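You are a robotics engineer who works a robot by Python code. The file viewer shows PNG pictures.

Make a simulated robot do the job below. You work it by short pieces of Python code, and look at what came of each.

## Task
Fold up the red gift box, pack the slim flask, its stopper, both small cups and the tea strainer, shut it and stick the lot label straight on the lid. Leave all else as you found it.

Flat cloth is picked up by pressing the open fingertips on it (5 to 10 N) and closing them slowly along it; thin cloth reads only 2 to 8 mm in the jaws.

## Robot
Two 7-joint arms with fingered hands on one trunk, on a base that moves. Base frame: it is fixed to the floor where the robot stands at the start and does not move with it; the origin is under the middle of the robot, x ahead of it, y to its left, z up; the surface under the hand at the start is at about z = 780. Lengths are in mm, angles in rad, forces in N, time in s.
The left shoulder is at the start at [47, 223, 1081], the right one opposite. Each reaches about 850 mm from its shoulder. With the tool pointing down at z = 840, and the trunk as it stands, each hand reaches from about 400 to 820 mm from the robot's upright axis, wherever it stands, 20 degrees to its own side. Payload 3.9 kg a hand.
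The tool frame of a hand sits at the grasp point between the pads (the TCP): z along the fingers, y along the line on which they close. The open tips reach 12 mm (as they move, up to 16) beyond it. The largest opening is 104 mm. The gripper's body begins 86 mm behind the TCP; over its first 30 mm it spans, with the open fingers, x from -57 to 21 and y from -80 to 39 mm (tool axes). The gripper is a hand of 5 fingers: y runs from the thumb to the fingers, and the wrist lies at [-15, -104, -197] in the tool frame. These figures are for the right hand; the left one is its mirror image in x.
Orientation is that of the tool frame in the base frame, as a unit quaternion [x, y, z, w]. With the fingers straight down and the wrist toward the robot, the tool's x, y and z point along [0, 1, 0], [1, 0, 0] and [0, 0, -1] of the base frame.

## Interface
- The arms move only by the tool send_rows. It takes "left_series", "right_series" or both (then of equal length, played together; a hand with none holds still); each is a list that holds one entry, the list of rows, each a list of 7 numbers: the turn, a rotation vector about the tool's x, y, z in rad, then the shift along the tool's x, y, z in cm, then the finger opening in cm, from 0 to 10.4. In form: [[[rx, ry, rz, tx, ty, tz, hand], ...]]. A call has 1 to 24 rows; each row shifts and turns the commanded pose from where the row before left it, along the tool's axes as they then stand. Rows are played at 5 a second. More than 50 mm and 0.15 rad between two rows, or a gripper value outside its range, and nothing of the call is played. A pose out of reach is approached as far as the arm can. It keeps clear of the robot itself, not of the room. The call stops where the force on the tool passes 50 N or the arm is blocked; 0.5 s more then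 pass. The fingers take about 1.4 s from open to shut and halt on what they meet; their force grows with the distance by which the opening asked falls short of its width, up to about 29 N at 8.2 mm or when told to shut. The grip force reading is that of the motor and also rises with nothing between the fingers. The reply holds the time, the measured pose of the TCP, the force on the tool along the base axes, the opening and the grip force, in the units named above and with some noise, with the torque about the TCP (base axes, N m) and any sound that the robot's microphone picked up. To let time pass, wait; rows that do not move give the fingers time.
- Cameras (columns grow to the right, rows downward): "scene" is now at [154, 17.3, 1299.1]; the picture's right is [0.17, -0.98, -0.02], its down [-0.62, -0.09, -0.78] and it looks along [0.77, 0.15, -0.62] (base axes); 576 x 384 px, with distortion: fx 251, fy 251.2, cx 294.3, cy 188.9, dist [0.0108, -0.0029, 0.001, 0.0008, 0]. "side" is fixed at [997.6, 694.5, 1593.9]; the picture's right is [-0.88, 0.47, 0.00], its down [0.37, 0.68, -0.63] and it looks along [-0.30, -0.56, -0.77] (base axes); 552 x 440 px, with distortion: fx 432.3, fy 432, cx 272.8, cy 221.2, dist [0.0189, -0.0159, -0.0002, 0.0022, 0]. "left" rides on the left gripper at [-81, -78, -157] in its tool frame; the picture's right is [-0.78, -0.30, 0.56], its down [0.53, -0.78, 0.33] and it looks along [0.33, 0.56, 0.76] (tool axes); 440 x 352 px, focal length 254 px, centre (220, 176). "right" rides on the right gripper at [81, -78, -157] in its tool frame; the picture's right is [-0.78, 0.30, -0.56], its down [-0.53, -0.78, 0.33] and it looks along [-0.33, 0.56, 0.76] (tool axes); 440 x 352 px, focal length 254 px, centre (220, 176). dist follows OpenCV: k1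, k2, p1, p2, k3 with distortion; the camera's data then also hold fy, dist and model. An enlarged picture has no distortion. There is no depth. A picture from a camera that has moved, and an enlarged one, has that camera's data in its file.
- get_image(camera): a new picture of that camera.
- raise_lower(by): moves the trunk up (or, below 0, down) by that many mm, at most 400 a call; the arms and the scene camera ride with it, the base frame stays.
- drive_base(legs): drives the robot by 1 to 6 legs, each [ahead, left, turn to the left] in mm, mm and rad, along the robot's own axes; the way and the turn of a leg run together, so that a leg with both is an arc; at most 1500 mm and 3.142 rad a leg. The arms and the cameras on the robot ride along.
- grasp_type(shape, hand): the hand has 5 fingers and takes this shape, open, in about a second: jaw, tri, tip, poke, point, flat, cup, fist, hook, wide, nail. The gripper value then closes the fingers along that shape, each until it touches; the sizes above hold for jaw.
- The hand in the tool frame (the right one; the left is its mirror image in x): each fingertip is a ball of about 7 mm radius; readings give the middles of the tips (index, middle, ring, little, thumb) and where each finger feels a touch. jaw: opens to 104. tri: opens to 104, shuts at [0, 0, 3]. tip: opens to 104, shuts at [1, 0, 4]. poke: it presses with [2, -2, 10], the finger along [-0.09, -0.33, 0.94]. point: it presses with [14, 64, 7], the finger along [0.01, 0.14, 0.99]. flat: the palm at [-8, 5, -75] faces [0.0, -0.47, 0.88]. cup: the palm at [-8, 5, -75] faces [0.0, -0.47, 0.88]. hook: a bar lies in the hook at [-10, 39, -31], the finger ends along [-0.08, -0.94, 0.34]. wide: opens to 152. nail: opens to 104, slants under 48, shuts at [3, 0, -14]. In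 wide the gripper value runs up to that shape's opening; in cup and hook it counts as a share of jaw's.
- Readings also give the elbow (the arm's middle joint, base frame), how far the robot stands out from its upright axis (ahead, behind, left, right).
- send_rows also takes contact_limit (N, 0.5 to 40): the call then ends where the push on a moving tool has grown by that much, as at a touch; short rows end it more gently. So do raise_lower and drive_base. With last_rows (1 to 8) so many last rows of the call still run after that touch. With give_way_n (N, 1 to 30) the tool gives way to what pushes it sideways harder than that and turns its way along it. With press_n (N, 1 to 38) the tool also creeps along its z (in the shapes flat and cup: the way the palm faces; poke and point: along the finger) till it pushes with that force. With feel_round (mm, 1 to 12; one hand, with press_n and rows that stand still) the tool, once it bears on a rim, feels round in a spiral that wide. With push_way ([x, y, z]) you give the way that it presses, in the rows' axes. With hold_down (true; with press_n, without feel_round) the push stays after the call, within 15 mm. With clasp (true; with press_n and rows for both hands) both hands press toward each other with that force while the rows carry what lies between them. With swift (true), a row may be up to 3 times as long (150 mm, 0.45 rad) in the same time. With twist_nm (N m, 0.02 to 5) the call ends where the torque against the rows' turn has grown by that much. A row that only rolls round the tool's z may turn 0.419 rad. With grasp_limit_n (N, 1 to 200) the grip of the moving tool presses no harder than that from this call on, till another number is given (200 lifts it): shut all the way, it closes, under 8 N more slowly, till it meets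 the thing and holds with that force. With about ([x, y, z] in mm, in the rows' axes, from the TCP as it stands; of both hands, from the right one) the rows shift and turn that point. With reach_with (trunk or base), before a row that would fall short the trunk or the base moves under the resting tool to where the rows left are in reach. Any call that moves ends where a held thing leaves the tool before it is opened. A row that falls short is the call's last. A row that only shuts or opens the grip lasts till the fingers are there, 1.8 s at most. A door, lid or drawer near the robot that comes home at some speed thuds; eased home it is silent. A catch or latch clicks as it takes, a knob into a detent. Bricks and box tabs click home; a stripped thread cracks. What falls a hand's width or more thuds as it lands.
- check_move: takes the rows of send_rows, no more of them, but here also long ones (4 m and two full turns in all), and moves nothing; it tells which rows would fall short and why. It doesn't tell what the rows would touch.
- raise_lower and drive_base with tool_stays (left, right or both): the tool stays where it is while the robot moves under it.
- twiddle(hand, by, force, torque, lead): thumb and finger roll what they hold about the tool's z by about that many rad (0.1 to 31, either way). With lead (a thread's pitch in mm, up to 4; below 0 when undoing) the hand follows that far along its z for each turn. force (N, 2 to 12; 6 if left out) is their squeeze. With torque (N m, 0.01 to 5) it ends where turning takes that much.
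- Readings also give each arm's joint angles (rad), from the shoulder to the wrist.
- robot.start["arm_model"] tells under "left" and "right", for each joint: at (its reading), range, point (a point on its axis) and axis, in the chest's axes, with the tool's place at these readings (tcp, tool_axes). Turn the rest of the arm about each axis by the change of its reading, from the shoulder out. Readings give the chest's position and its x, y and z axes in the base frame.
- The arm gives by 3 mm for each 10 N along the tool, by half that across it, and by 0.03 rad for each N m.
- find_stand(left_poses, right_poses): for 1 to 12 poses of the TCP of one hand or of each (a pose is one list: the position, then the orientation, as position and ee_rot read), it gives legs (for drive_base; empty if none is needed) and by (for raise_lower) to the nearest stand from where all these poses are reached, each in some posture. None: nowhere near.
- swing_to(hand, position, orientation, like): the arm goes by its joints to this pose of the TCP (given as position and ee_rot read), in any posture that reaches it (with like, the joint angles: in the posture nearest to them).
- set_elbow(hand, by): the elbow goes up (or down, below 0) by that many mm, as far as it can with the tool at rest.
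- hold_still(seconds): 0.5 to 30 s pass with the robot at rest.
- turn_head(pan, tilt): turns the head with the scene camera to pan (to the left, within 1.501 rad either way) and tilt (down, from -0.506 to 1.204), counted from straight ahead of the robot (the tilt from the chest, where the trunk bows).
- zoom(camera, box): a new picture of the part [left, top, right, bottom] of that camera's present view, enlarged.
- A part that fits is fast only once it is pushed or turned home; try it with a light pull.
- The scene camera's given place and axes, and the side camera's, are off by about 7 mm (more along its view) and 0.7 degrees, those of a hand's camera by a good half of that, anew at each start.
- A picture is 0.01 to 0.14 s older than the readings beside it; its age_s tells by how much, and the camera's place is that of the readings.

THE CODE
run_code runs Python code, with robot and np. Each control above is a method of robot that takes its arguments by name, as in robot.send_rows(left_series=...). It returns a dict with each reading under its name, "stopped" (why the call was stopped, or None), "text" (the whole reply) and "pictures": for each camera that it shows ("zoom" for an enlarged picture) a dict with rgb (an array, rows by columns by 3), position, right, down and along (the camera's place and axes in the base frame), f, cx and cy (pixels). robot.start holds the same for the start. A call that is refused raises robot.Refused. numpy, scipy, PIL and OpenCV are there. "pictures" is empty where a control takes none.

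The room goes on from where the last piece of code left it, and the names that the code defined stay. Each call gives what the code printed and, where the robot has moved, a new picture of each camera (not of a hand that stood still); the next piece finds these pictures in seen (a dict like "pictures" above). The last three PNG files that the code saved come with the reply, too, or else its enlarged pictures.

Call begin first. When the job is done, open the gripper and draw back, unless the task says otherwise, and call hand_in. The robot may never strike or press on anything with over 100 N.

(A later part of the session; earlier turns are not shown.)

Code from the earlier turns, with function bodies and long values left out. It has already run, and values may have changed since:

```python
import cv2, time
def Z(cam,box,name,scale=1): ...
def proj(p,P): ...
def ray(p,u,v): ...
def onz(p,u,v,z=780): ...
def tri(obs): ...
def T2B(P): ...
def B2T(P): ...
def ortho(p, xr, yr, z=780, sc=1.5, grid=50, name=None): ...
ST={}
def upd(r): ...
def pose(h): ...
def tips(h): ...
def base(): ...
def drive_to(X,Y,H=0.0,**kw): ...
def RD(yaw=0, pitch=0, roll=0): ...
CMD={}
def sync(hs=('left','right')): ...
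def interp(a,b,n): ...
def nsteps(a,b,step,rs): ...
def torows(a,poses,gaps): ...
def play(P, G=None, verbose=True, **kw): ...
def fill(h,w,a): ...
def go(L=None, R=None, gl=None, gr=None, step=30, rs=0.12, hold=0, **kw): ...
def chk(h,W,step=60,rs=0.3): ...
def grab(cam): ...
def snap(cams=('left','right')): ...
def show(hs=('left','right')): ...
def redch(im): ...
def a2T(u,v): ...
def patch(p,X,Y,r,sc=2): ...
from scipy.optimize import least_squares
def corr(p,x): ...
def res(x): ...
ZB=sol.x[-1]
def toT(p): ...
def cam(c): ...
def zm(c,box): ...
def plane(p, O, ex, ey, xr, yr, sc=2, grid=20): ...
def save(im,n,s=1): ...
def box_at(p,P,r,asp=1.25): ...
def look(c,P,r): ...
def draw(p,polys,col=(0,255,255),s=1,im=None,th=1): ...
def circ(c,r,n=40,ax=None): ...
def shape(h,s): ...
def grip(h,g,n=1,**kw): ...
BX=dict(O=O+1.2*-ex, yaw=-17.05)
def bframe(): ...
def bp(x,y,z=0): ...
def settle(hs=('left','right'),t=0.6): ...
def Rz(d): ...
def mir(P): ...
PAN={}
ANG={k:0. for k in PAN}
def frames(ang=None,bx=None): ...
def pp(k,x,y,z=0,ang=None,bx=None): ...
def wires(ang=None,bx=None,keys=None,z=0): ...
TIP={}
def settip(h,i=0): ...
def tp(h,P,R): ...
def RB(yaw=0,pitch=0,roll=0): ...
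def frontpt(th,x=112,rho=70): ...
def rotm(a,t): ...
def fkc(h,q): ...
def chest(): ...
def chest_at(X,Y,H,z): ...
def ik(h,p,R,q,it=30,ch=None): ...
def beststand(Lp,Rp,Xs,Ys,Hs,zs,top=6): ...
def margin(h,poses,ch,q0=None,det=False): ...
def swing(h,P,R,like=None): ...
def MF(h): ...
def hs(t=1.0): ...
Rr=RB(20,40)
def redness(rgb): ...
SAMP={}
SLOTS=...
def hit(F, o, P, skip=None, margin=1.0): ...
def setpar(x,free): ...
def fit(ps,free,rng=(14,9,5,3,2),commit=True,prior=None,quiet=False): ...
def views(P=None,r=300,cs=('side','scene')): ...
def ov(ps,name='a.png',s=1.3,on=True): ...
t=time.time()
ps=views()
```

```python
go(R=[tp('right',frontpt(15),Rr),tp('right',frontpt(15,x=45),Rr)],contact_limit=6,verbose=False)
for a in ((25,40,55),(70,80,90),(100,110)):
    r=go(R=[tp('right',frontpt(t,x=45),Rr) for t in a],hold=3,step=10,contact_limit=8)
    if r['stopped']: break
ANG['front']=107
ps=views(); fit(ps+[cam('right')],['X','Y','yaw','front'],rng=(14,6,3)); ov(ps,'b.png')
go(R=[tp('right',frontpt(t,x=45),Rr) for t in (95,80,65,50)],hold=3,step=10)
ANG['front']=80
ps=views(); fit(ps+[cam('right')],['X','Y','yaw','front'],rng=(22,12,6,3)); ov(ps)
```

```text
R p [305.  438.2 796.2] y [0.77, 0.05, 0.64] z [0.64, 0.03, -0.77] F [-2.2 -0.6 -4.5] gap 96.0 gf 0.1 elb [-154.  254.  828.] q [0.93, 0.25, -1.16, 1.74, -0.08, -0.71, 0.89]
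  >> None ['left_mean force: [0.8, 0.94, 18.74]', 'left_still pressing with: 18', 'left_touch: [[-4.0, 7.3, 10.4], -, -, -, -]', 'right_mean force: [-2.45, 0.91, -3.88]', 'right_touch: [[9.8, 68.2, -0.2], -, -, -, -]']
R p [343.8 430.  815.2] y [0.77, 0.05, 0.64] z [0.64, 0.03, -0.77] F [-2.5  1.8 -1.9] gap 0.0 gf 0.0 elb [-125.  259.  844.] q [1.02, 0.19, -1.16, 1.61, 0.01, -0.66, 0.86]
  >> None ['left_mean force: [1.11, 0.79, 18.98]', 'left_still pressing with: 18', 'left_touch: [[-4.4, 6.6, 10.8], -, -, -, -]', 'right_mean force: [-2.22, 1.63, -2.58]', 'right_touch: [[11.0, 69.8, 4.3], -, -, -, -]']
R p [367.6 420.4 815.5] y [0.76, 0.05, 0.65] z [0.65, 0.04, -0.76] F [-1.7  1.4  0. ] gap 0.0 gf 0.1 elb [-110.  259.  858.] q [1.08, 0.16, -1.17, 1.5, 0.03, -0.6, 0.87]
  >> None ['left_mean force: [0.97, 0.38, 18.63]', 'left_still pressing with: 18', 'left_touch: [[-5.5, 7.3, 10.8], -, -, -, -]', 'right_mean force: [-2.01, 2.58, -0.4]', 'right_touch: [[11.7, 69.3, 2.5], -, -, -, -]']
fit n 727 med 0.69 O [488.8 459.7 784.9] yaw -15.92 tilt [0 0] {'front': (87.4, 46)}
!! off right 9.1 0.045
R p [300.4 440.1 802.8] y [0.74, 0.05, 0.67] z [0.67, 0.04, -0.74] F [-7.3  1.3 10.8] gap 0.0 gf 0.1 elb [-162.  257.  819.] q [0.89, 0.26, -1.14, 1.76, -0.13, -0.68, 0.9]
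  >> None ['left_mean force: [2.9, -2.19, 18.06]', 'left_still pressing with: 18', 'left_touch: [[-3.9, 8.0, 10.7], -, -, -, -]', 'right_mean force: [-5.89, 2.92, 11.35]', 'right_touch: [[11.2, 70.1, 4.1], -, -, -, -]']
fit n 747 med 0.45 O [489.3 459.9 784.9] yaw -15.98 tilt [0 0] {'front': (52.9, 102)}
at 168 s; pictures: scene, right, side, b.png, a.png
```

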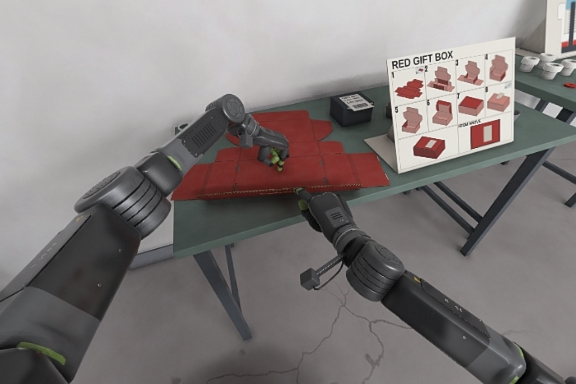

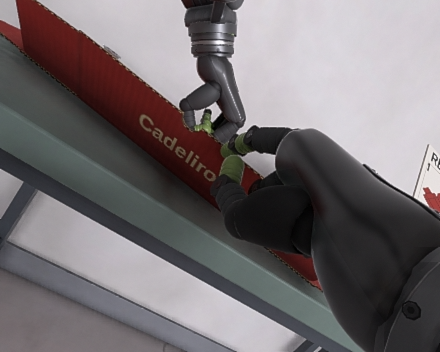

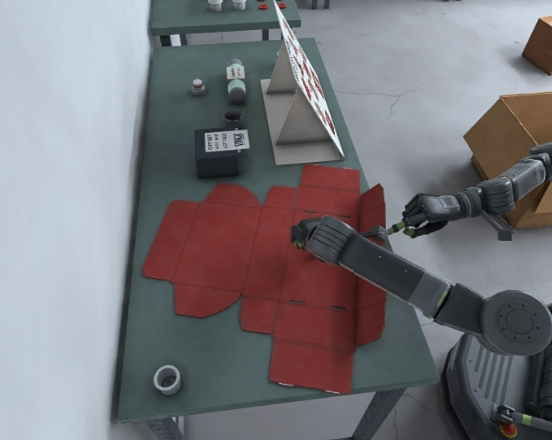

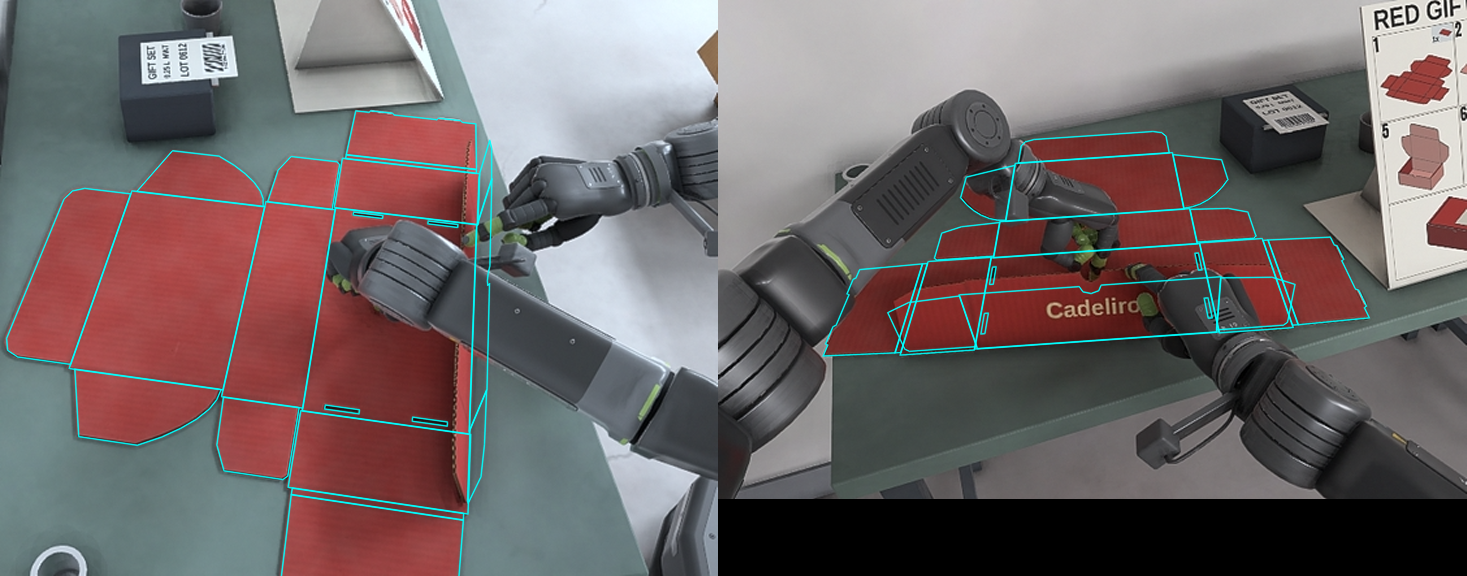

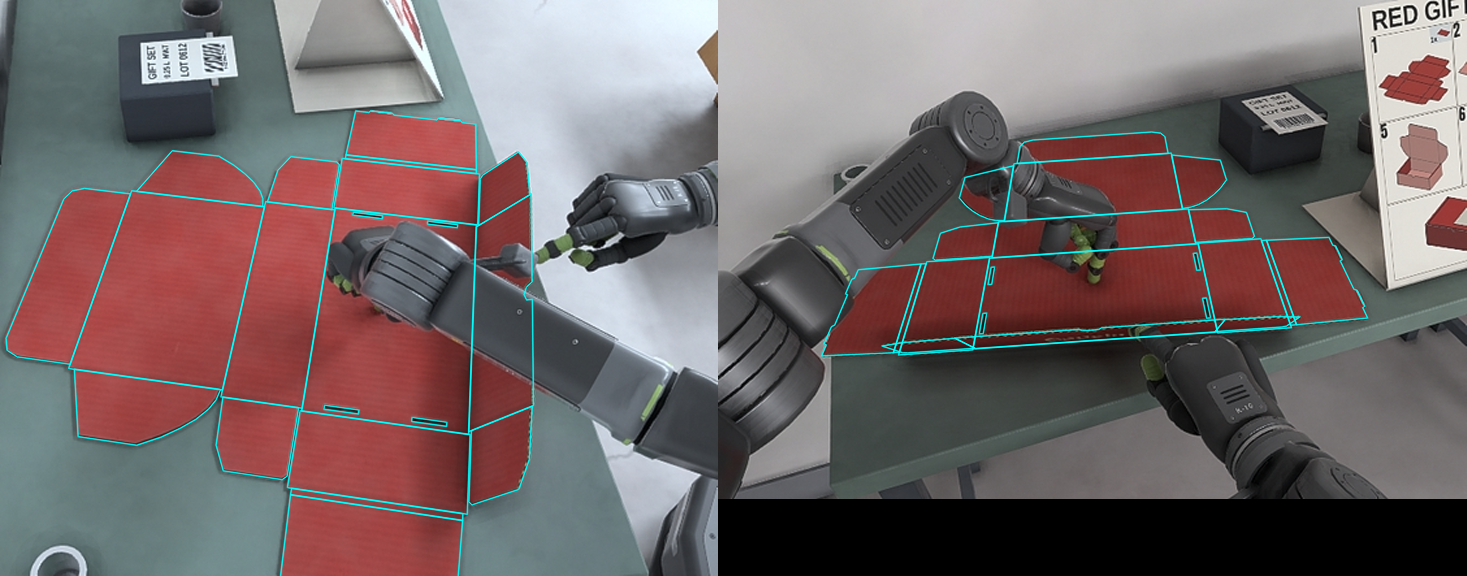

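```python
T0=tips('right')[0]; print(T0, pp('front',45,-162.5,-1.5))
qs=[look(c,T0,35) for c in ('side','scene','right')]; ov(qs,'a.png',s=0.9,on=False)
go(R=(CMD['right'][0]+[-12,3,12],None),step=8,hold=3)
ANG['front']=75
ps=views(); ov(ps,'b.png')
```

```text
[345.2 457.3 846.7] [351.5 452.5 848. ]
!! off right 9.1 0.046
R p [289.1 441.4 805.9] y [0.77, 0.04, 0.64] z [0.64, 0.03, -0.77] F [-0.2  0.2  0. ] gap 96.1 gf 0.0 elb [-161.  253.  827.] q [0.92, 0.28, -1.17, 1.82, -0.08, -0.76, 0.9]
  >> None ['left_mean force: [0.22, -0.53, 20.35]', 'left_still pressing with: 18', 'left_touch: [[-4.0, 7.6, 11.7], -, -, -, -]', 'right_mean force: [0.15, -0.01, -0.04]']
at 170 s; pictures: scene, right, side, a.png, b.png
```

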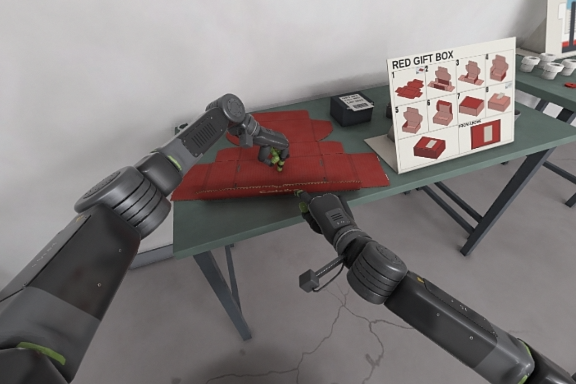

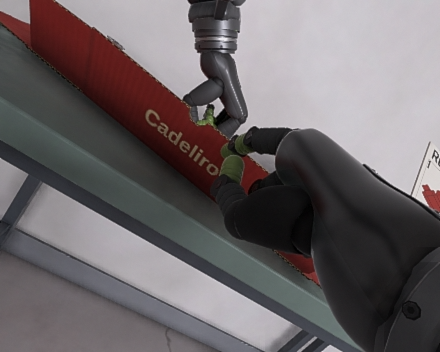

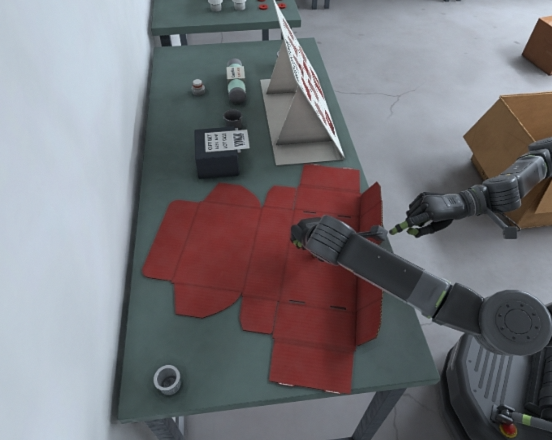

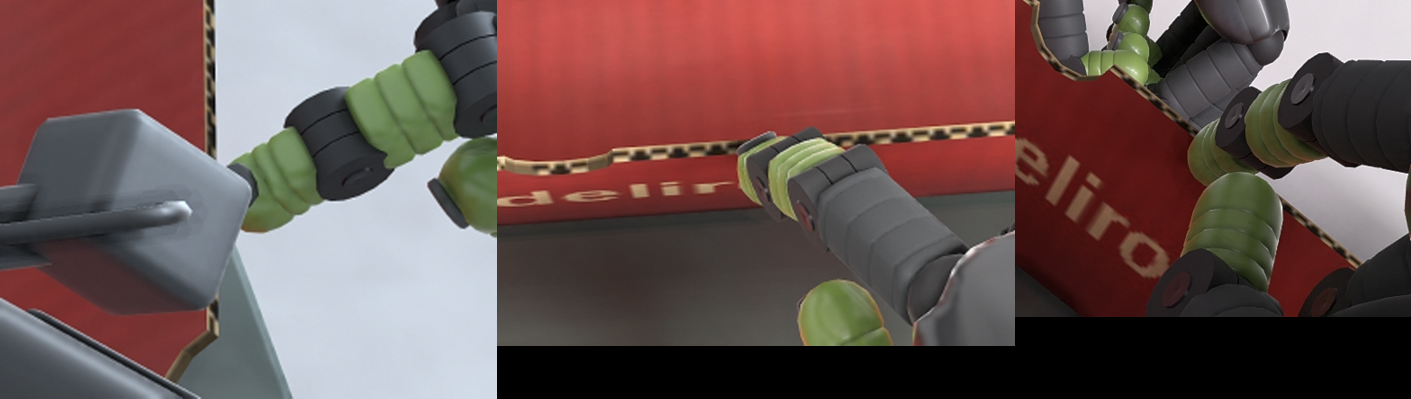

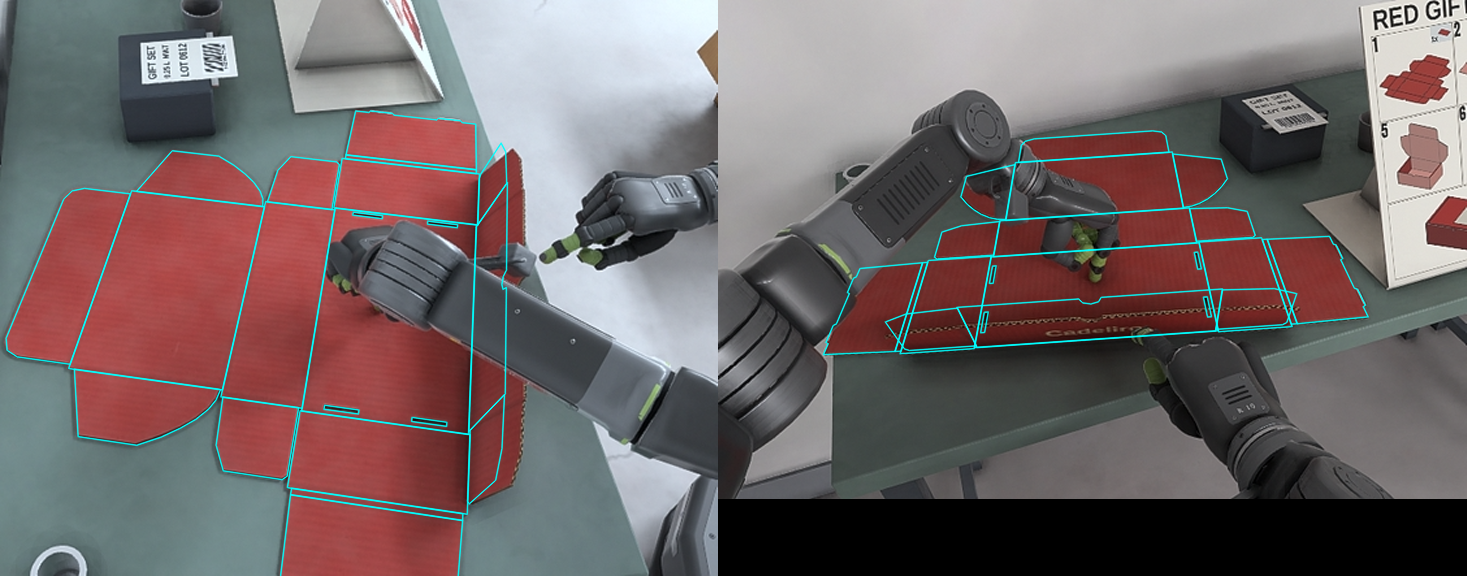

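```python
ANG['front']=60; fit(ps,['front'],rng=(6,3))
settle(['right'])
Rr=RB(20,50)
go(R=[tp('right',frontpt(40,x=45,rho=75),Rr),tp('right',frontpt(48,x=45,rho=60),Rr)],step=10,contact_limit=5)
def polar(P,y0=-81.5,sg=-1):
    ex,ey=bframe(); d=P-BX['O']-[0,0,-1.5]; a=sg*(d@ey-y0); return round(d@ex,1),round(float(np.hypot(a,d[2])),1),round(float(np.degrees(np.arctan2(d[2],a))),1)
for a in ((60,70),(80,90),(100,110),(118,125),(118,110),(100,90),(80,70),(60,50)):
    r=go(R=[tp('right',frontpt(t,x=45,rho=60),Rr) for t in a],hold=4,step=10,contact_limit=6,verbose=False)
    print(a[-1],polar(tips('right')[0]),MF('right'),ST.get('right_touch'),r['stopped'])
    if r['stopped']: break
ANG['front']=80
ps=views(); ov(ps)
```

```text
fit n 644 med 0.46 O [489.3 459.9 784.9] yaw -15.98 tilt [0 0] {'front': (59.8, 49)}
R p [313.  433.9 778.5] y [0.64, 0.04, 0.77] z [0.77, 0.06, -0.64] F [0.2 0.9 0.5] gap 96.1 gf 0.0 elb [-179.  290.  787.] q [0.74, 0.21, -1.04, 1.63, -0.41, -0.42, 1.0]
  >> None ['left_still pressing with: 18', 'left_touch: [[-4.2, 6.8, 10.5], -, -, -, -]']
70 (np.float64(45.2), 65.3, 64.8) [-0.48, 0.25, -0.44] [[10.1, 71.8, 4.2], None, None, None, None] None
90 (np.float64(45.4), 63.7, 81.6) [-1.63, 0.45, -0.91] [[10.8, 68.4, 4.9], None, None, None, None] None
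110 (np.float64(44.2), 64.9, 100.3) [-2.86, 1.37, -0.46] [[10.2, 68.8, 4.6], None, None, None, None] None
125 (np.float64(43.9), 67.3, 114.5) [-2.5, 1.07, 0.92] [[11.0, 71.7, 4.5], None, None, None, None] None
110 (np.float64(46.0), 62.8, 101.8) [-1.71, 0.3, 0.84] [[9.9, 66.9, 6.2], None, None, None, None] None
90 (np.float64(45.8), 66.0, 84.1) [-0.4, 0.38, -0.12] [[10.2, 68.2, 5.9], None, None, None, None] None
70 (np.float64(44.3), 63.2, 64.0) [0.1, -0.47, -0.05] [[10.2, 68.2, 5.9], None, None, None, None] None
50 (np.float64(45.3), 61.1, 42.9) [-0.13, 0.3, -0.18] [[10.2, 68.2, 5.9], None, None, None, None] None
at 188 s; pictures: scene, right, side, a.png
```

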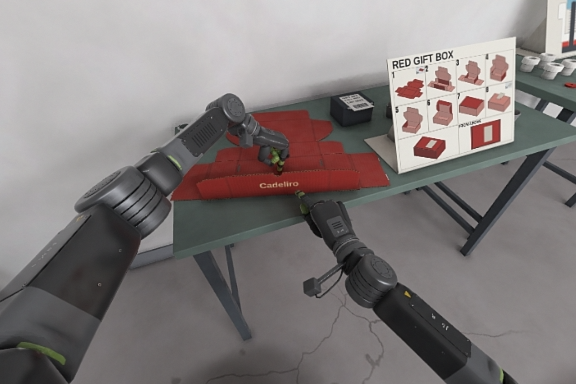

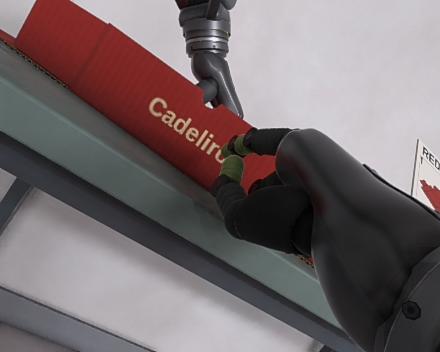

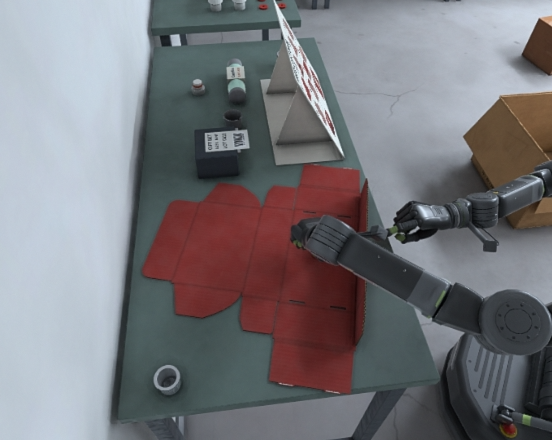

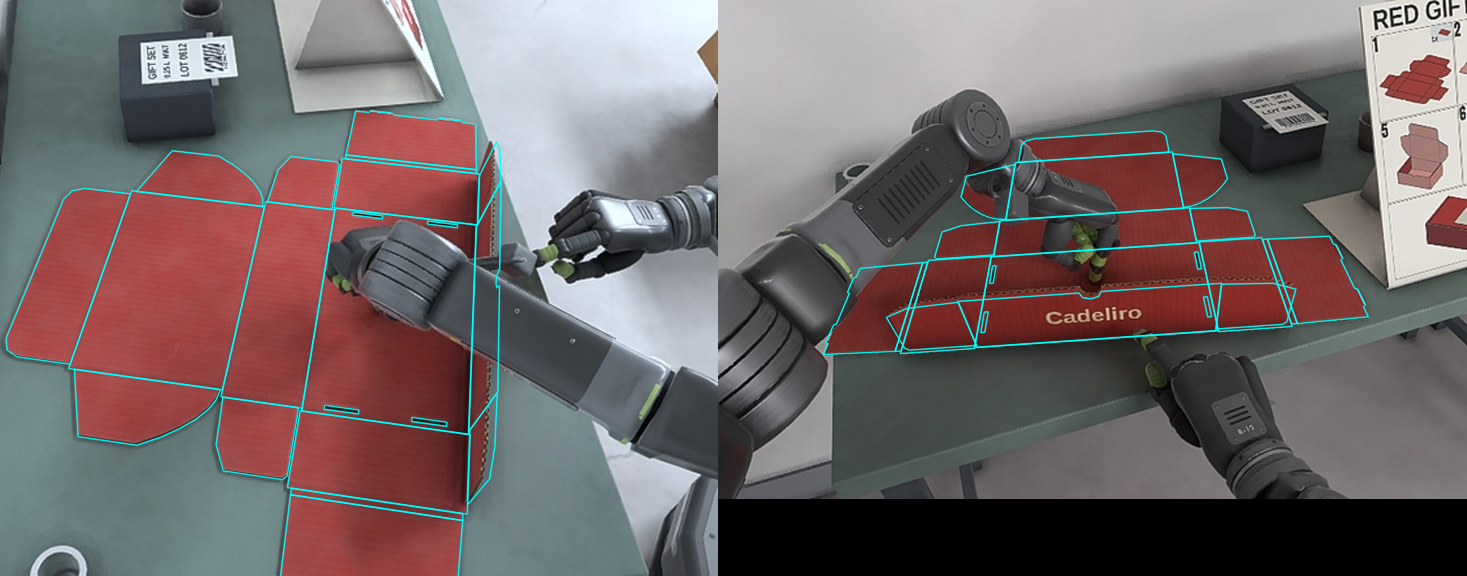

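```python
def MF(h): 
    v=ST.get(h+'_mean force'); return None if v is None else np.round(B2T(v),1).tolist()
def polar(P,y0=-81.5,sg=-1):
    ex,ey=bframe(); d=P-BX['O']-[0,0,-1.5]; a=sg*(d@ey-y0); return round(float(d@ex),1),round(float(np.hypot(a,d[2])),1),round(float(np.degrees(np.arctan2(d[2],a))),1)
ANG['front']=86; fit(ps+[cam('right')],['front'],rng=(4,2))
for a in ((65,80,95,110),(120,129),(120,110,95),(80,65,50)):
    r=go(R=[tp('right',frontpt(t,x=45,rho=58),Rr) for t in a],hold=4,step=10,contact_limit=6,verbose=False)
    print(a[-1],polar(tips('right')[0]),MF('right'),r['stopped'])
    if r['stopped']: break
ANG['front']=90
ps=views(); fit(ps+[cam('right')],['X','Y','yaw','front'],rng=(5,3,2)); ov(ps)
```

```text
fit n 755 med 0.45 O [489.3 459.9 784.9] yaw -15.98 tilt [0 0] {'front': (85.5, 80)}
110 (44.4, 64.4, 100.0) [-1.6, 0.3, 0.0] None
129 (44.6, 62.5, 115.7) [-2.9, 0.2, 1.0] None
95 (44.7, 62.4, 87.0) [-0.8, 0.1, -0.0] None
50 (46.2, 60.7, 45.1) [-0.2, 0.3, 0.0] None
fit n 758 med 0.46 O [489.2 459.6 784.9] yaw -15.93 tilt [0 0] {'front': (89.9, 88)}
at 199 s; pictures: scene, side, a.png
```

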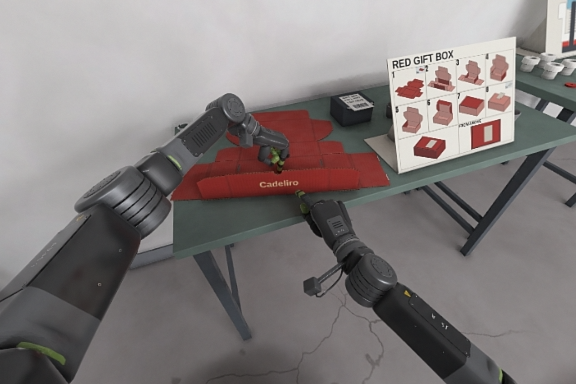

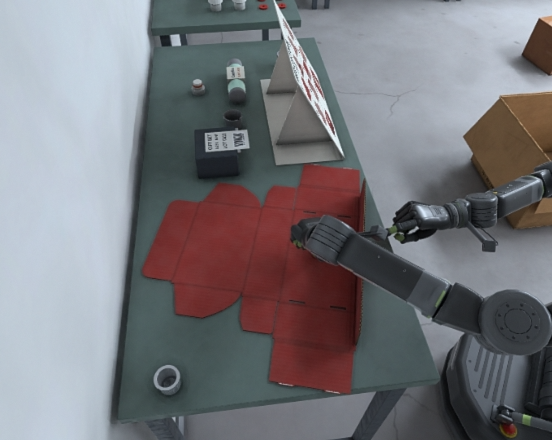

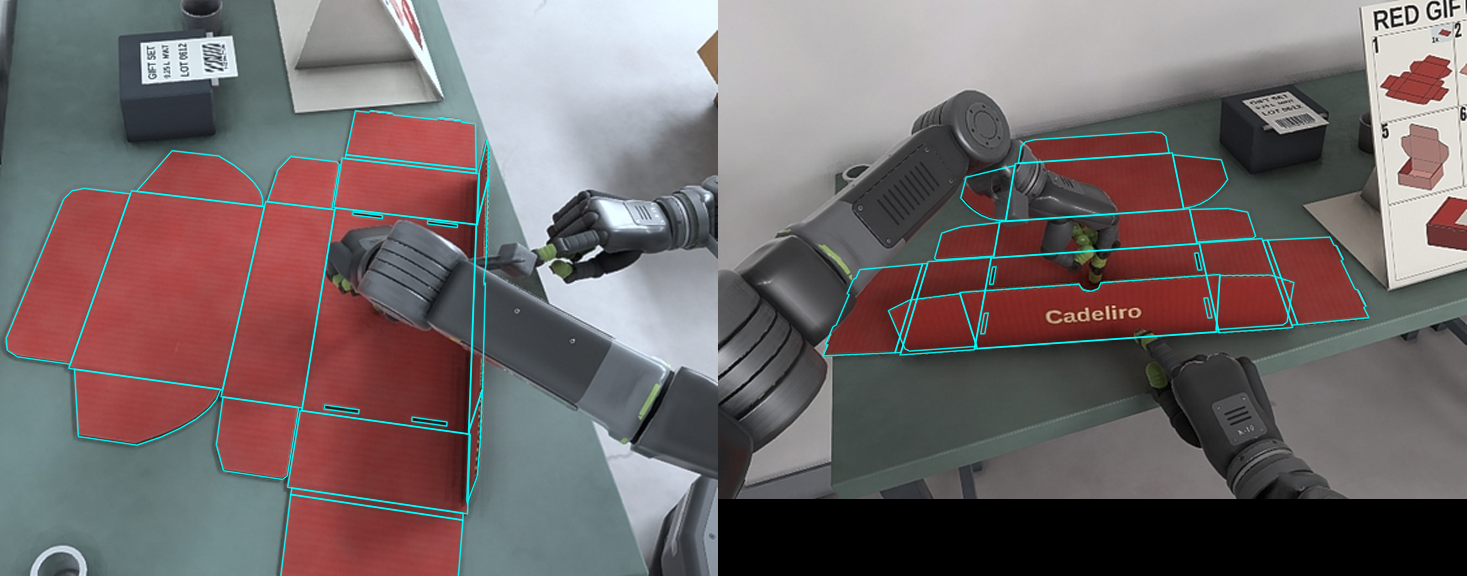

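```python
settle()
go(L=(CMD['left'][0]+[0,0,40],None),step=15,verbose=False)
go(L=(bp(-100,-40,170),RB(-10,0)),R=[(CMD['right'][0]+[-50,0,30],None),(bp(130,-200,150),RB(0,10))])
def bxp(bx,x,y,z=0):
    a=np.radians(bx['yaw']); return np.array(bx['O'])+x*np.array([np.sin(a),-np.cos(a),0])+y*np.array([np.cos(a),np.sin(a),0])+[0,0,z]
def gp(bx,sg,z=62): return (bxp(bx,sg*108,-81.5,z),RD(bx['yaw'],0,-15*sg))
B1=dict(O=np.array([385,480,ZB]),yaw=0);B2=dict(O=np.array([385,625,ZB]),yaw=0)
print(np.round(gp(B1,1)[1],2).T.tolist())
o=beststand([gp(b,-1) for b in (BX,B1,B2)],[gp(b,1) for b in (BX,B1,B2)],[-220,-170,-120],[500,560,620],[0,-12],[1060])
```

```text
!! off left 11.6 0.018
L p [478.2 565.4 953.2] y [0.9, -0.44, 0.0] z [0.0, -0.0, -1.0] F [-0.4  0.1 -0.1] gap 0.1 gf 0.0 elb [ 275.  888. 1048.] q [1.67, 0.94, -1.16, 1.58, 1.09, -1.45, 0.73]
R p [260.8 393.  934.1] y [0.95, -0.27, 0.18] z [0.17, -0.05, -0.98] F [-0.7 -0.3 -0.5] gap 0.1 gf 0.1 elb [-65. 237. 955.] q [1.38, 0.13, -0.98, 1.78, 0.56, -1.68, 0.85]
[[0.0, 0.97, -0.26], [1.0, 0.0, 0.0], [0.0, -0.26, -0.97]]
[0.37, 0.37, 0.46, -220.0, 500.0, 0.0, 1060.0]
[0.37, 0.37, 0.45, -220.0, 560.0, 0.0, 1060.0]
[0.36, 0.36, 0.44, -220.0, 620.0, 0.0, 1060.0]
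[0.34, 0.34, 0.5, -220.0, 620.0, -12.0, 1060.0]
[0.32, 0.32, 0.44, -220.0, 560.0, -12.0, 1060.0]
[0.31, 0.32, 0.31, -170.0, 560.0, 0.0, 1060.0]
at 206 s; pictures: scene, right, left, side
```

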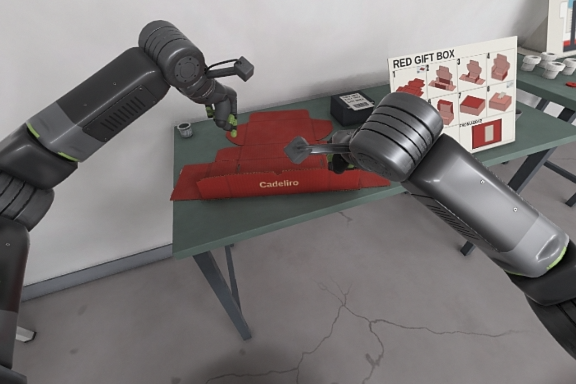

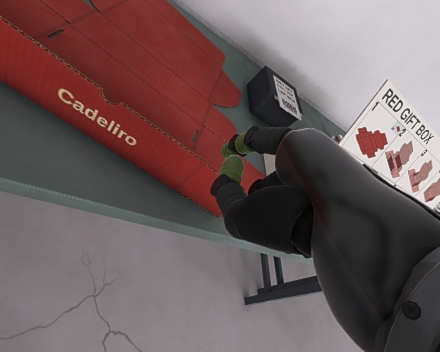

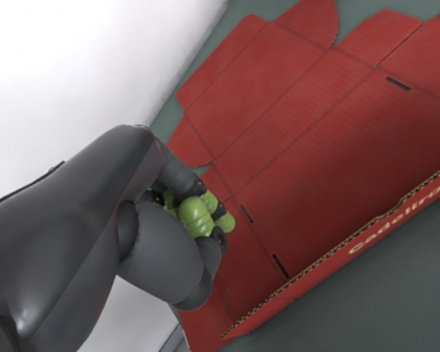

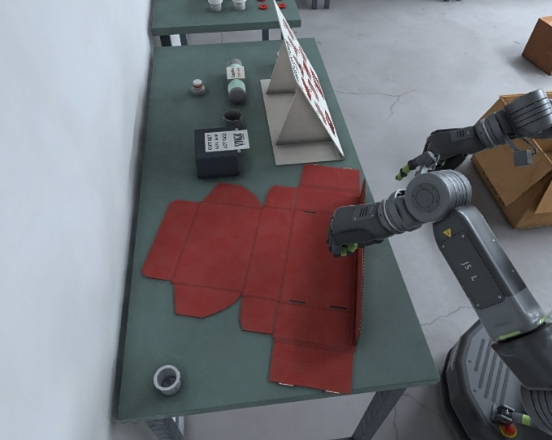

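```python
def gp(bx,sg,z=62): return (bxp(bx,sg*108,-81.5,z),RD(bx['yaw'],0,15*sg))
drive_to(-215,560,0); upd(robot.turn_head(pan=0,tilt=0.6))
shape('left','tip');shape('right','tip'); settle()
go(L=gp(BX,-1,135),R=gp(BX,1,135),gl=40,gr=40,hold=3)
chk('left',[gp(b,-1) for b in (BX,B1,B2)]);chk('right',[gp(b,1) for b in (BX,B1,B2)])
go(L=gp(BX,-1),R=gp(BX,1),contact_limit=4,step=15,hold=2)
```

```text
base [-214.8  557.7    0. ] None
L p [438.9 585.8 916.1] y [0.96, -0.27, -0.0] z [-0.07, -0.25, -0.97] F [ 1.  -0.   0.2] gap 38.9 gf 0.0 elb [ 149.  883. 1019.] q [1.6, 0.36, -1.16, 1.28, 1.17, -1.2, 0.67]
R p [383.  379.9 919.5] y [0.96, -0.27, -0.0] z [0.07, 0.25, -0.96] F [-0.4  0.3 -0.1] gap 38.6 gf 0.1 elb [ 91. 162. 940.] q [1.25, 0.61, -0.69, 1.79, 0.74, -1.68, 1.08]
  >> None ['left_mean force: [0.2, -0.32, -0.03]', 'right_mean force: [-0.13, -0.05, 0.03]']
left every row is in reach
left fingertips at the last pose, as now bent (base frame): [[574.0, 562.0, 843.0], [553.0, 594.0, 890.0], [557.0, 611.0, 894.0], [560.0, 623.0, 897.0], [523.0, 582.0, 844.0]]
right every row is in reach
right fingertips at the last pose, as now bent (base frame): [[496.0, 362.0, 843.0], [460.0, 352.0, 890.0], [450.0, 337.0, 894.0], [445.0, 326.0, 898.0], [445.0, 381.0, 845.0]]
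L p [441.4 586.8 846.4] y [0.96, -0.27, -0.0] z [-0.07, -0.25, -0.97] F [ 0.1 -0.3  1.3] gap 38.9 gf 0.1 elb [143. 884. 988.] q [1.49, 0.38, -1.21, 1.28, 1.1, -1.08, 0.67]
R p [380.5 377.1 847.8] y [0.96, -0.27, -0.0] z [0.07, 0.25, -0.96] F [0.4 0.5 0.1] gap 38.6 gf 0.1 elb [ 66. 152. 902.] q [1.09, 0.64, -0.72, 1.81, 0.65, -1.53, 1.09]
  >> None ['left_mean force: [-0.02, 0.21, -0.72]', 'right_mean force: [-0.13, 0.37, -0.23]']
at 220 s; pictures: scene, right, left, side
```

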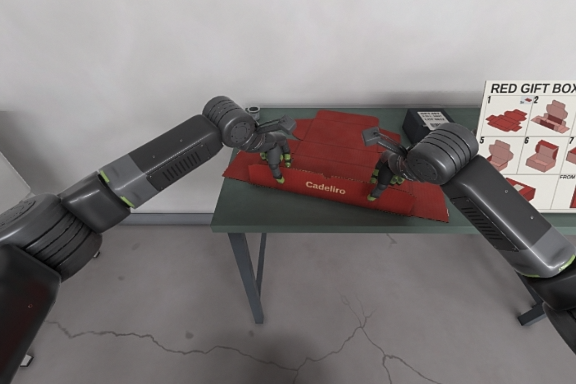

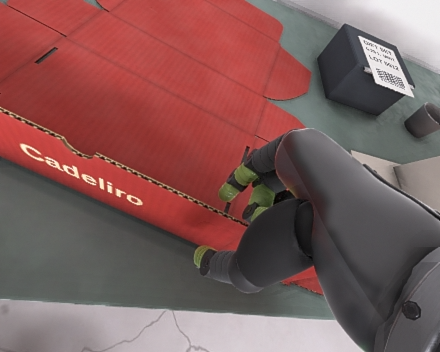

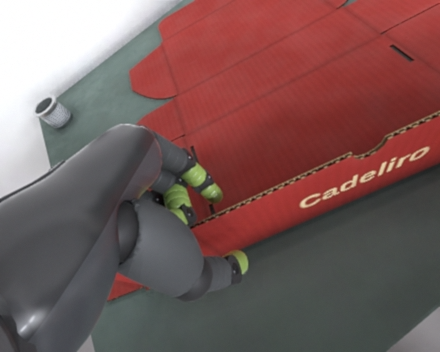

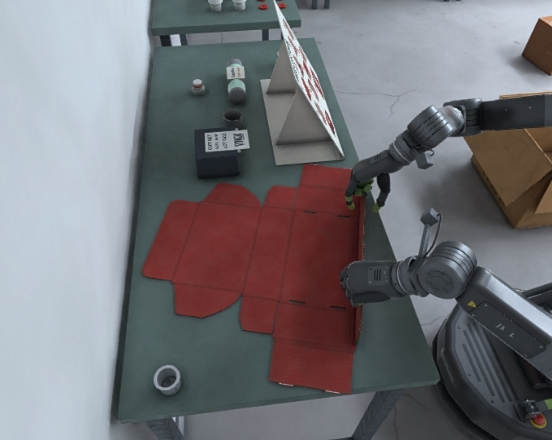

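```python
play({'left':[CMD['left']]*8,'right':[CMD['right']]*8},{'left':0,'right':0},grasp_limit_n=12)
def blend(a,b,t): return dict(O=a['O']+(b['O']-a['O'])*t,yaw=a['yaw']+(b['yaw']-a['yaw'])*t)
B0=dict(O=BX['O']+[-5,15,0],yaw=BX['yaw'])
seq=[B0]+[blend(B0,B1,t) for t in (.25,.5,.75,1)]
go(L=[gp(b,-1,63) for b in seq],R=[gp(b,1,63) for b in seq],step=8,hold=3,contact_limit=12)
```

```text
L p [441.3 586.3 846.4] y [0.96, -0.27, -0.0] z [-0.07, -0.25, -0.97] F [-0.6 -1.   0.1] gap 0.0 gf 12.0 elb [143. 884. 988.] q [1.49, 0.38, -1.21, 1.28, 1.1, -1.08, 0.68]
R p [380.7 377.4 847.6] y [0.96, -0.27, -0.0] z [0.07, 0.25, -0.96] F [-0.2  1.1  0. ] gap 0.0 gf 12.1 elb [ 66. 152. 902.] q [1.09, 0.64, -0.72, 1.81, 0.65, -1.53, 1.09]
  >> None ['left_mean force: [-0.03, -0.19, 0.11]', 'left_touch: [[-2.1, -0.7, 3.6], -, -, -, [-0.7, -3.9, 3.2]]', 'right_mean force: [-0.18, 0.15, 0.22]', 'right_touch: [[1.5, 1.8, 4.0], -, -, -, [-0.1, -1.0, 3.1]]']
L p [302.3 588.5 846.9] y [1.0, -0.0, 0.0] z [0.0, -0.26, -0.97] F [ 0.3 -0.1 -0.1] gap 0.0 gf 12.5 elb [113. 937. 963.] q [1.39, 0.55, -1.23, 1.98, 0.78, -1.44, 1.4]
R p [304.2 371.6 847.8] y [1.0, 0.0, -0.0] z [-0.0, 0.26, -0.97] F [ 0.5 -0.   0. ] gap 0.0 gf 11.9 elb [ 18. 102. 905.] q [0.96, 0.83, -0.64, 2.06, 0.88, -1.45, 0.93]
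  >> None ['left_mean force: [-0.14, 0.63, -0.4]', 'left_touch: [[-4.3, -0.2, 5.9], -, -, -, [-1.6, -3.2, 2.0]]', 'right_mean force: [-0.07, -0.71, -0.07]', 'right_touch: [[0.8, 2.2, 3.7], -, -, -, [0.0, -1.2, 3.6]]']
at 231 s; pictures: scene, right, left, side
```

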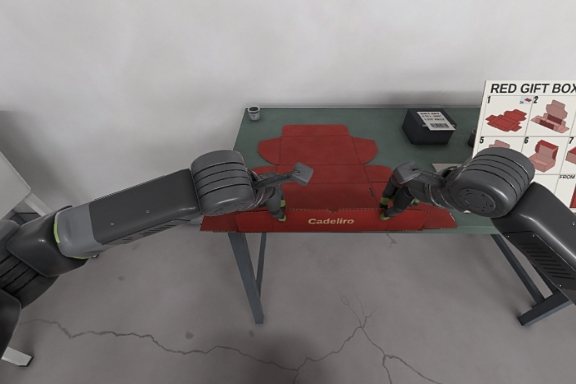

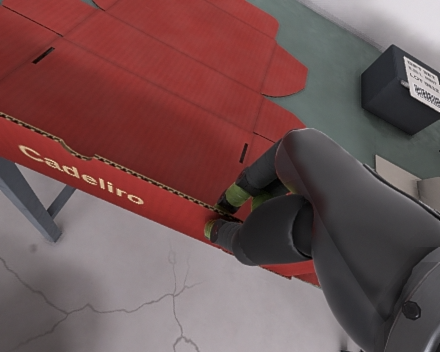

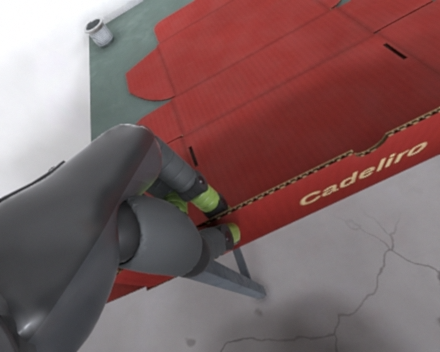

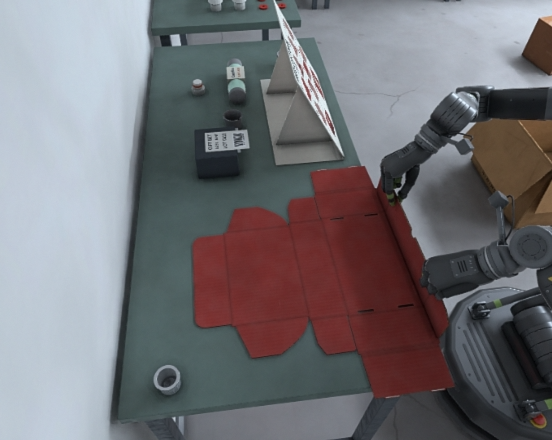

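```python
B2=dict(O=np.array([385,672,ZB]),yaw=0)
r=chk('left',[gp(B2,-1,63)]);r2=chk('right',[gp(B2,1,63)])
if 'every row' in r['text'] and 'every row' in r2['text']:
    go(L=gp(B2,-1,63),R=gp(B2,1,63),step=8,hold=3,contact_limit=12)
    play({'left':[CMD['left']]*4,'right':[CMD['right']]*4},{'left':35,'right':35})
    go(L=gp(B2,-1,140),R=gp(B2,1,140),step=20)
    BX.update(O=B2['O'].copy(),yaw=0.)
    ps=views(); fit(ps,['X','Y','yaw','front','endL'],rng=(12,6,3)); ov(ps)
```

```text
left every row is in reach
left fingertips at the last pose, as now bent (base frame): [[568.0, 610.0, 844.0], [573.0, 640.0, 901.0], [577.0, 658.0, 905.0], [580.0, 669.0, 907.0], [558.0, 617.0, 845.0]]
right every row is in reach
right fingertips at the last pose, as now bent (base frame): [[494.0, 414.0, 845.0], [477.0, 394.0, 903.0], [469.0, 377.0, 906.0], [463.0, 366.0, 907.0], [482.0, 417.0, 846.0]]
L p [303.4 778.7 848.1] y [1.0, -0.0, -0.0] z [-0.0, -0.26, -0.97] F [-0.3  1.7 -0.5] gap 0.0 gf 12.4 elb [  -8. 1063.  993.] q [1.31, 1.08, -1.11, 2.04, 1.04, -1.15, 1.04]
R p [304.3 561.8 846.5] y [1.0, -0.0, -0.0] z [-0.0, 0.26, -0.97] F [-0.4 -2.1 -0.2] gap 0.0 gf 12.5 elb [108. 248. 886.] q [1.13, 0.32, -0.92, 1.93, 0.56, -1.66, 1.19]
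  >> None ['left_mean force: [0.33, 1.26, -0.85]', 'left_touch: [[-3.0, -0.3, 4.6], -, -, -, [-2.8, -2.8, 2.7]]', 'right_mean force: [-0.33, -1.22, 0.35]', 'right_touch: [[1.3, 1.1, 4.2], -, -, -, [0.7, -1.5, 2.8]]']
L p [303.2 778.1 848.3] y [1.0, -0.0, -0.0] z [-0.0, -0.26, -0.97] F [-0.8 -0.3 -1. ] gap 31.6 gf 0.1 elb [  -5. 1062.  992.] q [1.31, 1.08, -1.11, 2.04, 1.04, -1.15, 1.04]
R p [304.1 562.1 846.4] y [1.0, 0.0, -0.0] z [-0.0, 0.26, -0.97] F [-0.   0.9 -0.1] gap 37.7 gf 0.0 elb [108. 248. 886.] q [1.13, 0.32, -0.92, 1.93, 0.56, -1.66, 1.19]
  >> None ['left_mean force: [0.11, 0.51, -0.21]', 'right_mean force: [-0.12, -0.49, 0.12]']
L p [302.8 779.8 924. ] y [1.0, -0.0, -0.0] z [-0.0, -0.26, -0.97] F [-0.1  0.4  0.3] gap 31.6 gf 0.1 elb [   5. 1062. 1019.] q [1.47, 1.07, -1.05, 2.03, 1.21, -1.3, 1.0]
R p [304.6 562.1 922.8] y [1.0, -0.0, -0.0] z [-0.0, 0.26, -0.97] F [-0.6  0.1  0.2] gap 37.7 gf 0.0 elb [135. 265. 927.] q [1.29, 0.28, -0.84, 1.92, 0.69, -1.8, 1.19]
fit n 548 med 0.38 O [386.  670.5 784.9] yaw 0.62 tilt [0 0] {'front': (87.2, 72), 'endL': (-0.9, 13)}
at 244 s; pictures: scene, right, left, side, a.png
```

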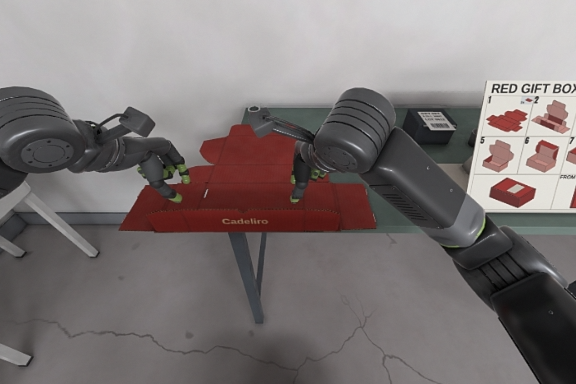

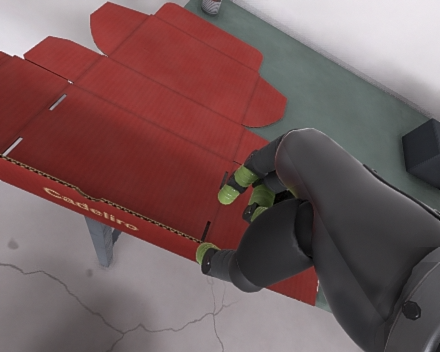

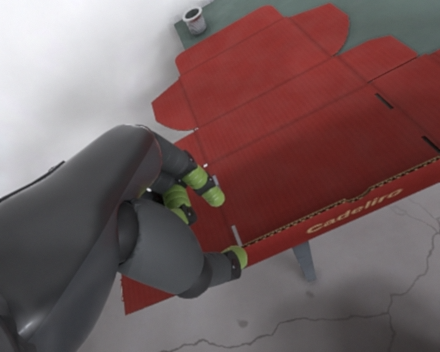

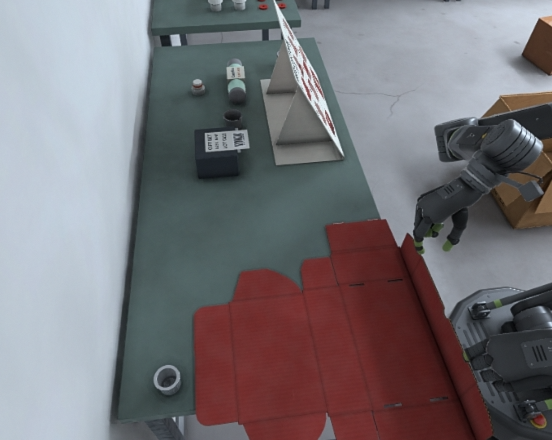

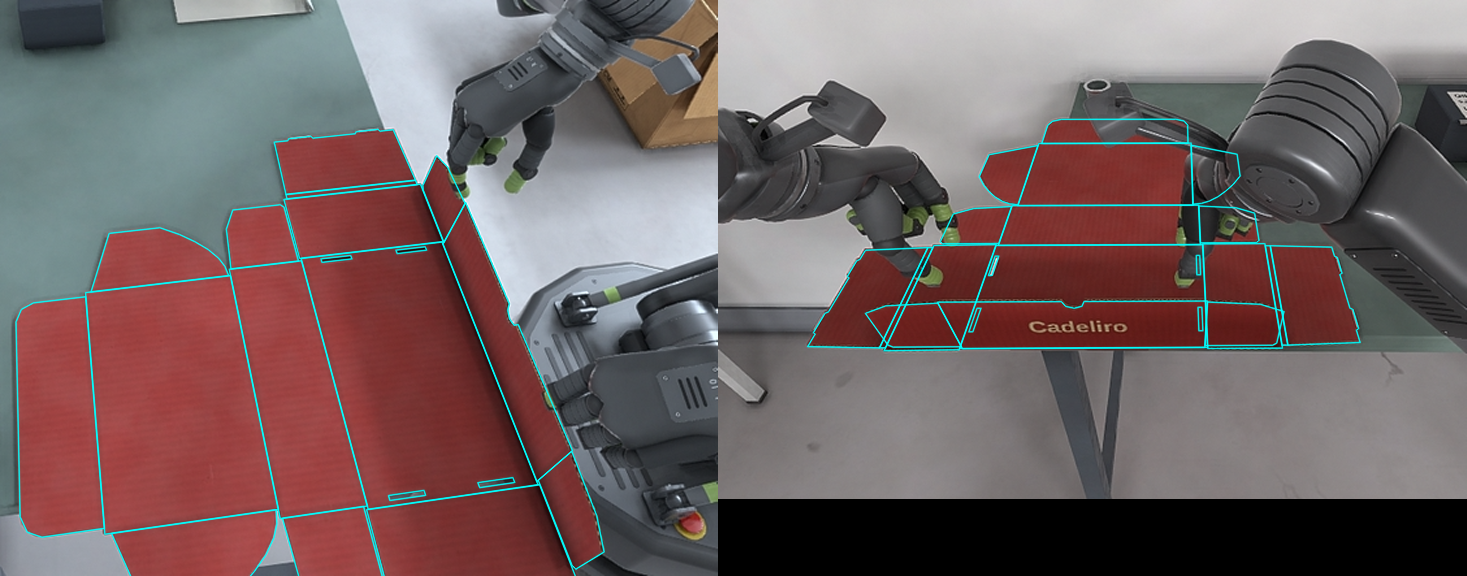

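```python
def Rbox():
    ex,ey=bframe(); return np.array([ex,ey,[0,0,1.]]).T
def nrm(v): v=np.array(v,float); return v/np.linalg.norm(v)
def Rmap(a1,a2,b1,b2):
    # rotation taking tool vectors a1,a2 to world b1,b2 (first exact)
    def fr(u,v):
        u=nrm(u); v=nrm(np.array(v,float)-u*(u@np.array(v,float))); return np.array([u,v,np.cross(u,v)]).T
    return fr(b1,b2)@fr(a1,a2).T
FD=nrm([0,.88,.47]);PN=nrm([0,-.47,.88])
def backpose(th,tilt=12,x=-108,y=205,inpl=0,tip=np.array([10.6,98.6,-13.5]),thR=None):
    t=np.radians(th if thR is None else thR); Rb=Rbox(); m=Rb@[0,-np.sin(t),np.cos(t)]; r_=Rb@[0,np.cos(t),np.sin(t)]; ex=Rb[:,0]
    d=ex*np.cos(np.radians(inpl))+r_*np.sin(np.radians(inpl))
    f=d*np.cos(np.radians(tilt))+m*np.sin(np.radians(tilt))
    R=Rmap(FD,PN,f,m); P=pp('back',x,y,-3-7.5,{'back':th}); return (P-R@tip,R)
TIP['right']=np.array([3.5,1,2.5])
def bpz(th): return backpose(th,inpl=20*max(0,1-th/90))
Lp=[bpz(t) for t in (-10,20,50,80,105,130)]
Rp=[tp('right',bp(-55,12,7),RB(20,10)),tp('right',bp(200,0,7),RB(50,0))]
o=beststand(Lp,Rp,[-150,-80,-10,50],[650,750,850,950],[0,-20,-40],[1000,1060,1130])
margin('left',Lp,chest_at(o[0][3],o[0][4],np.radians(o[0][5]),o[0][6]),det=True)
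```

```text
[0.26, 0.26, 0.44, -80.0, 950.0, -20.0, 1000.0]
[0.18, 0.3, 0.18, -10.0, 950.0, -20.0, 1000.0]
[0.18, 0.28, 0.18, -10.0, 850.0, -20.0, 1000.0]
[0.16, 0.16, 0.44, -80.0, 850.0, -20.0, 1000.0]
[0.05, 0.15, 0.05, -10.0, 750.0, -20.0, 1000.0]
[0.04, 0.04, 0.3, 50.0, 950.0, -20.0, 1130.0]
[0.52, -0.1, 0.2, 1.26, 2.14, -1.03, 1.3] 0.0 elb [ 172. 1065.  685.] wr [ 467. 1006.  652.] 0.3
[0.82, -0.01, 0.25, 0.9, 2.13, -1.51, 0.95] 0.0 elb [ 263. 1065.  730.] wr [ 558. 1016.  680.] 0.39
[1.01, 0.14, 0.04, 0.81, 2.15, -1.75, 0.65] 0.0 elb [ 319. 1090.  775.] wr [ 615. 1023.  762.] 0.26
[1.06, 0.32, -0.24, 1.11, 2.18, -1.72, 0.45] 0.0 elb [ 338. 1138.  794.] wr [ 610. 1027.  869.] 0.28
[1.03, 0.48, -0.39, 1.46, 2.11, -1.59, 0.29] 0.0 elb [ 337. 1188.  801.] wr [ 558. 1027.  932.] 0.42
[0.98, 0.61, -0.47, 1.8, 1.94, -1.43, 0.11] 0.0 elb [ 326. 1232.  804.] wr [ 486. 1026.  958.] 0.57
at 244 s; pictures: none, as the robot has not moved
```

```python
drive_to(-70,940,np.radians(-20)); upd(robot.raise_lower(by=-50,tool_stays='both')); upd(robot.turn_head(pan=-0.15,tilt=0.5))
shape('left','flat');shape('right','poke'); settle(); show(); print(ST['left_fingertips'],ST['right_fingertips'],chest()[0])
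settip('right')
p0,Ra=bpz(-12); pre=(p0+[0,110,-20],Ra); print(pre[0])
mid=(np.array([470,1080,860.]),RD(-45,30,-60))
chk('left',[mid,pre,(p0,Ra)]+[bpz(t) for t in (20,50,80,105,130)])
chk('right',[tp('right',bp(-55,12,60),RB(20,10)),tp('right',bp(-55,12,7),RB(20,10)),tp('right',bp(200,0,100),RB(50,0)),tp('right',bp(200,0,7),RB(50,0))]);
print(np.round(Ra,2).T.tolist(),np.round(mid[1],2).T.tolist())
```

```text
base [-77.8 943.1  -0.3] None
L p [487.  973.4 923.8] y [0.94, -0.35, -0.0] z [-0.09, -0.24, -0.97] F [1.  0.6 0.4] gap 96.2 gf 0.0 elb [ 330. 1329.  978.] q [1.64, 1.07, -0.96, 2.06, 1.31, -1.45, 1.01]
R p [414.9 767.2 923.1] y [0.94, -0.34, -0.0] z [0.09, 0.24, -0.97] F [-0.4  1.1  0.4] gap 0.0 gf 0.0 elb [192. 550. 900.] q [1.46, 0.22, -0.77, 1.95, 0.76, -1.96, 1.22]
  >> None ['left_mean force: [-0.34, 0.02, 0.23]', 'right_mean force: [0.01, 0.15, 0.01]']
[[-12.6, 96.1, -24.8], [11.2, 103.2, -14.3], [32.8, 98.3, -24.2], [55.5, 76.1, -35.6], [-40.5, 56.4, -47.3]] [[2.6, 0.5, 2.9], [-8.6, -4.6, -47.1], [-24.3, -6.8, -54.4], [-36.9, -8.1, -60.7], [6.3, -3.3, -41.0]] [ -36.4  931.1 1005.7]
[568.  978.5 773.6]
left every row is in reach
left fingertips at the last pose, as now bent (base frame): [[646.0, 588.0, 907.0], [651.0, 576.0, 885.0], [672.0, 576.0, 873.0], [698.0, 594.0, 859.0], [652.0, 634.0, 935.0]]
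right every row is in reach
right fingertips at the last pose, as now bent (base frame): [[532.0, 298.0, 791.0], [533.0, 286.0, 841.0], [539.0, 270.0, 849.0], [544.0, 259.0, 855.0], [527.0, 300.0, 835.0]]
[[-0.9, -0.4, 0.19], [0.31, -0.88, -0.35], [0.31, -0.25, 0.92]] [[0.35, 0.35, -0.87], [0.92, -0.31, 0.25], [-0.18, -0.88, -0.43]]
at 254 s; pictures: scene, right, left, side
```

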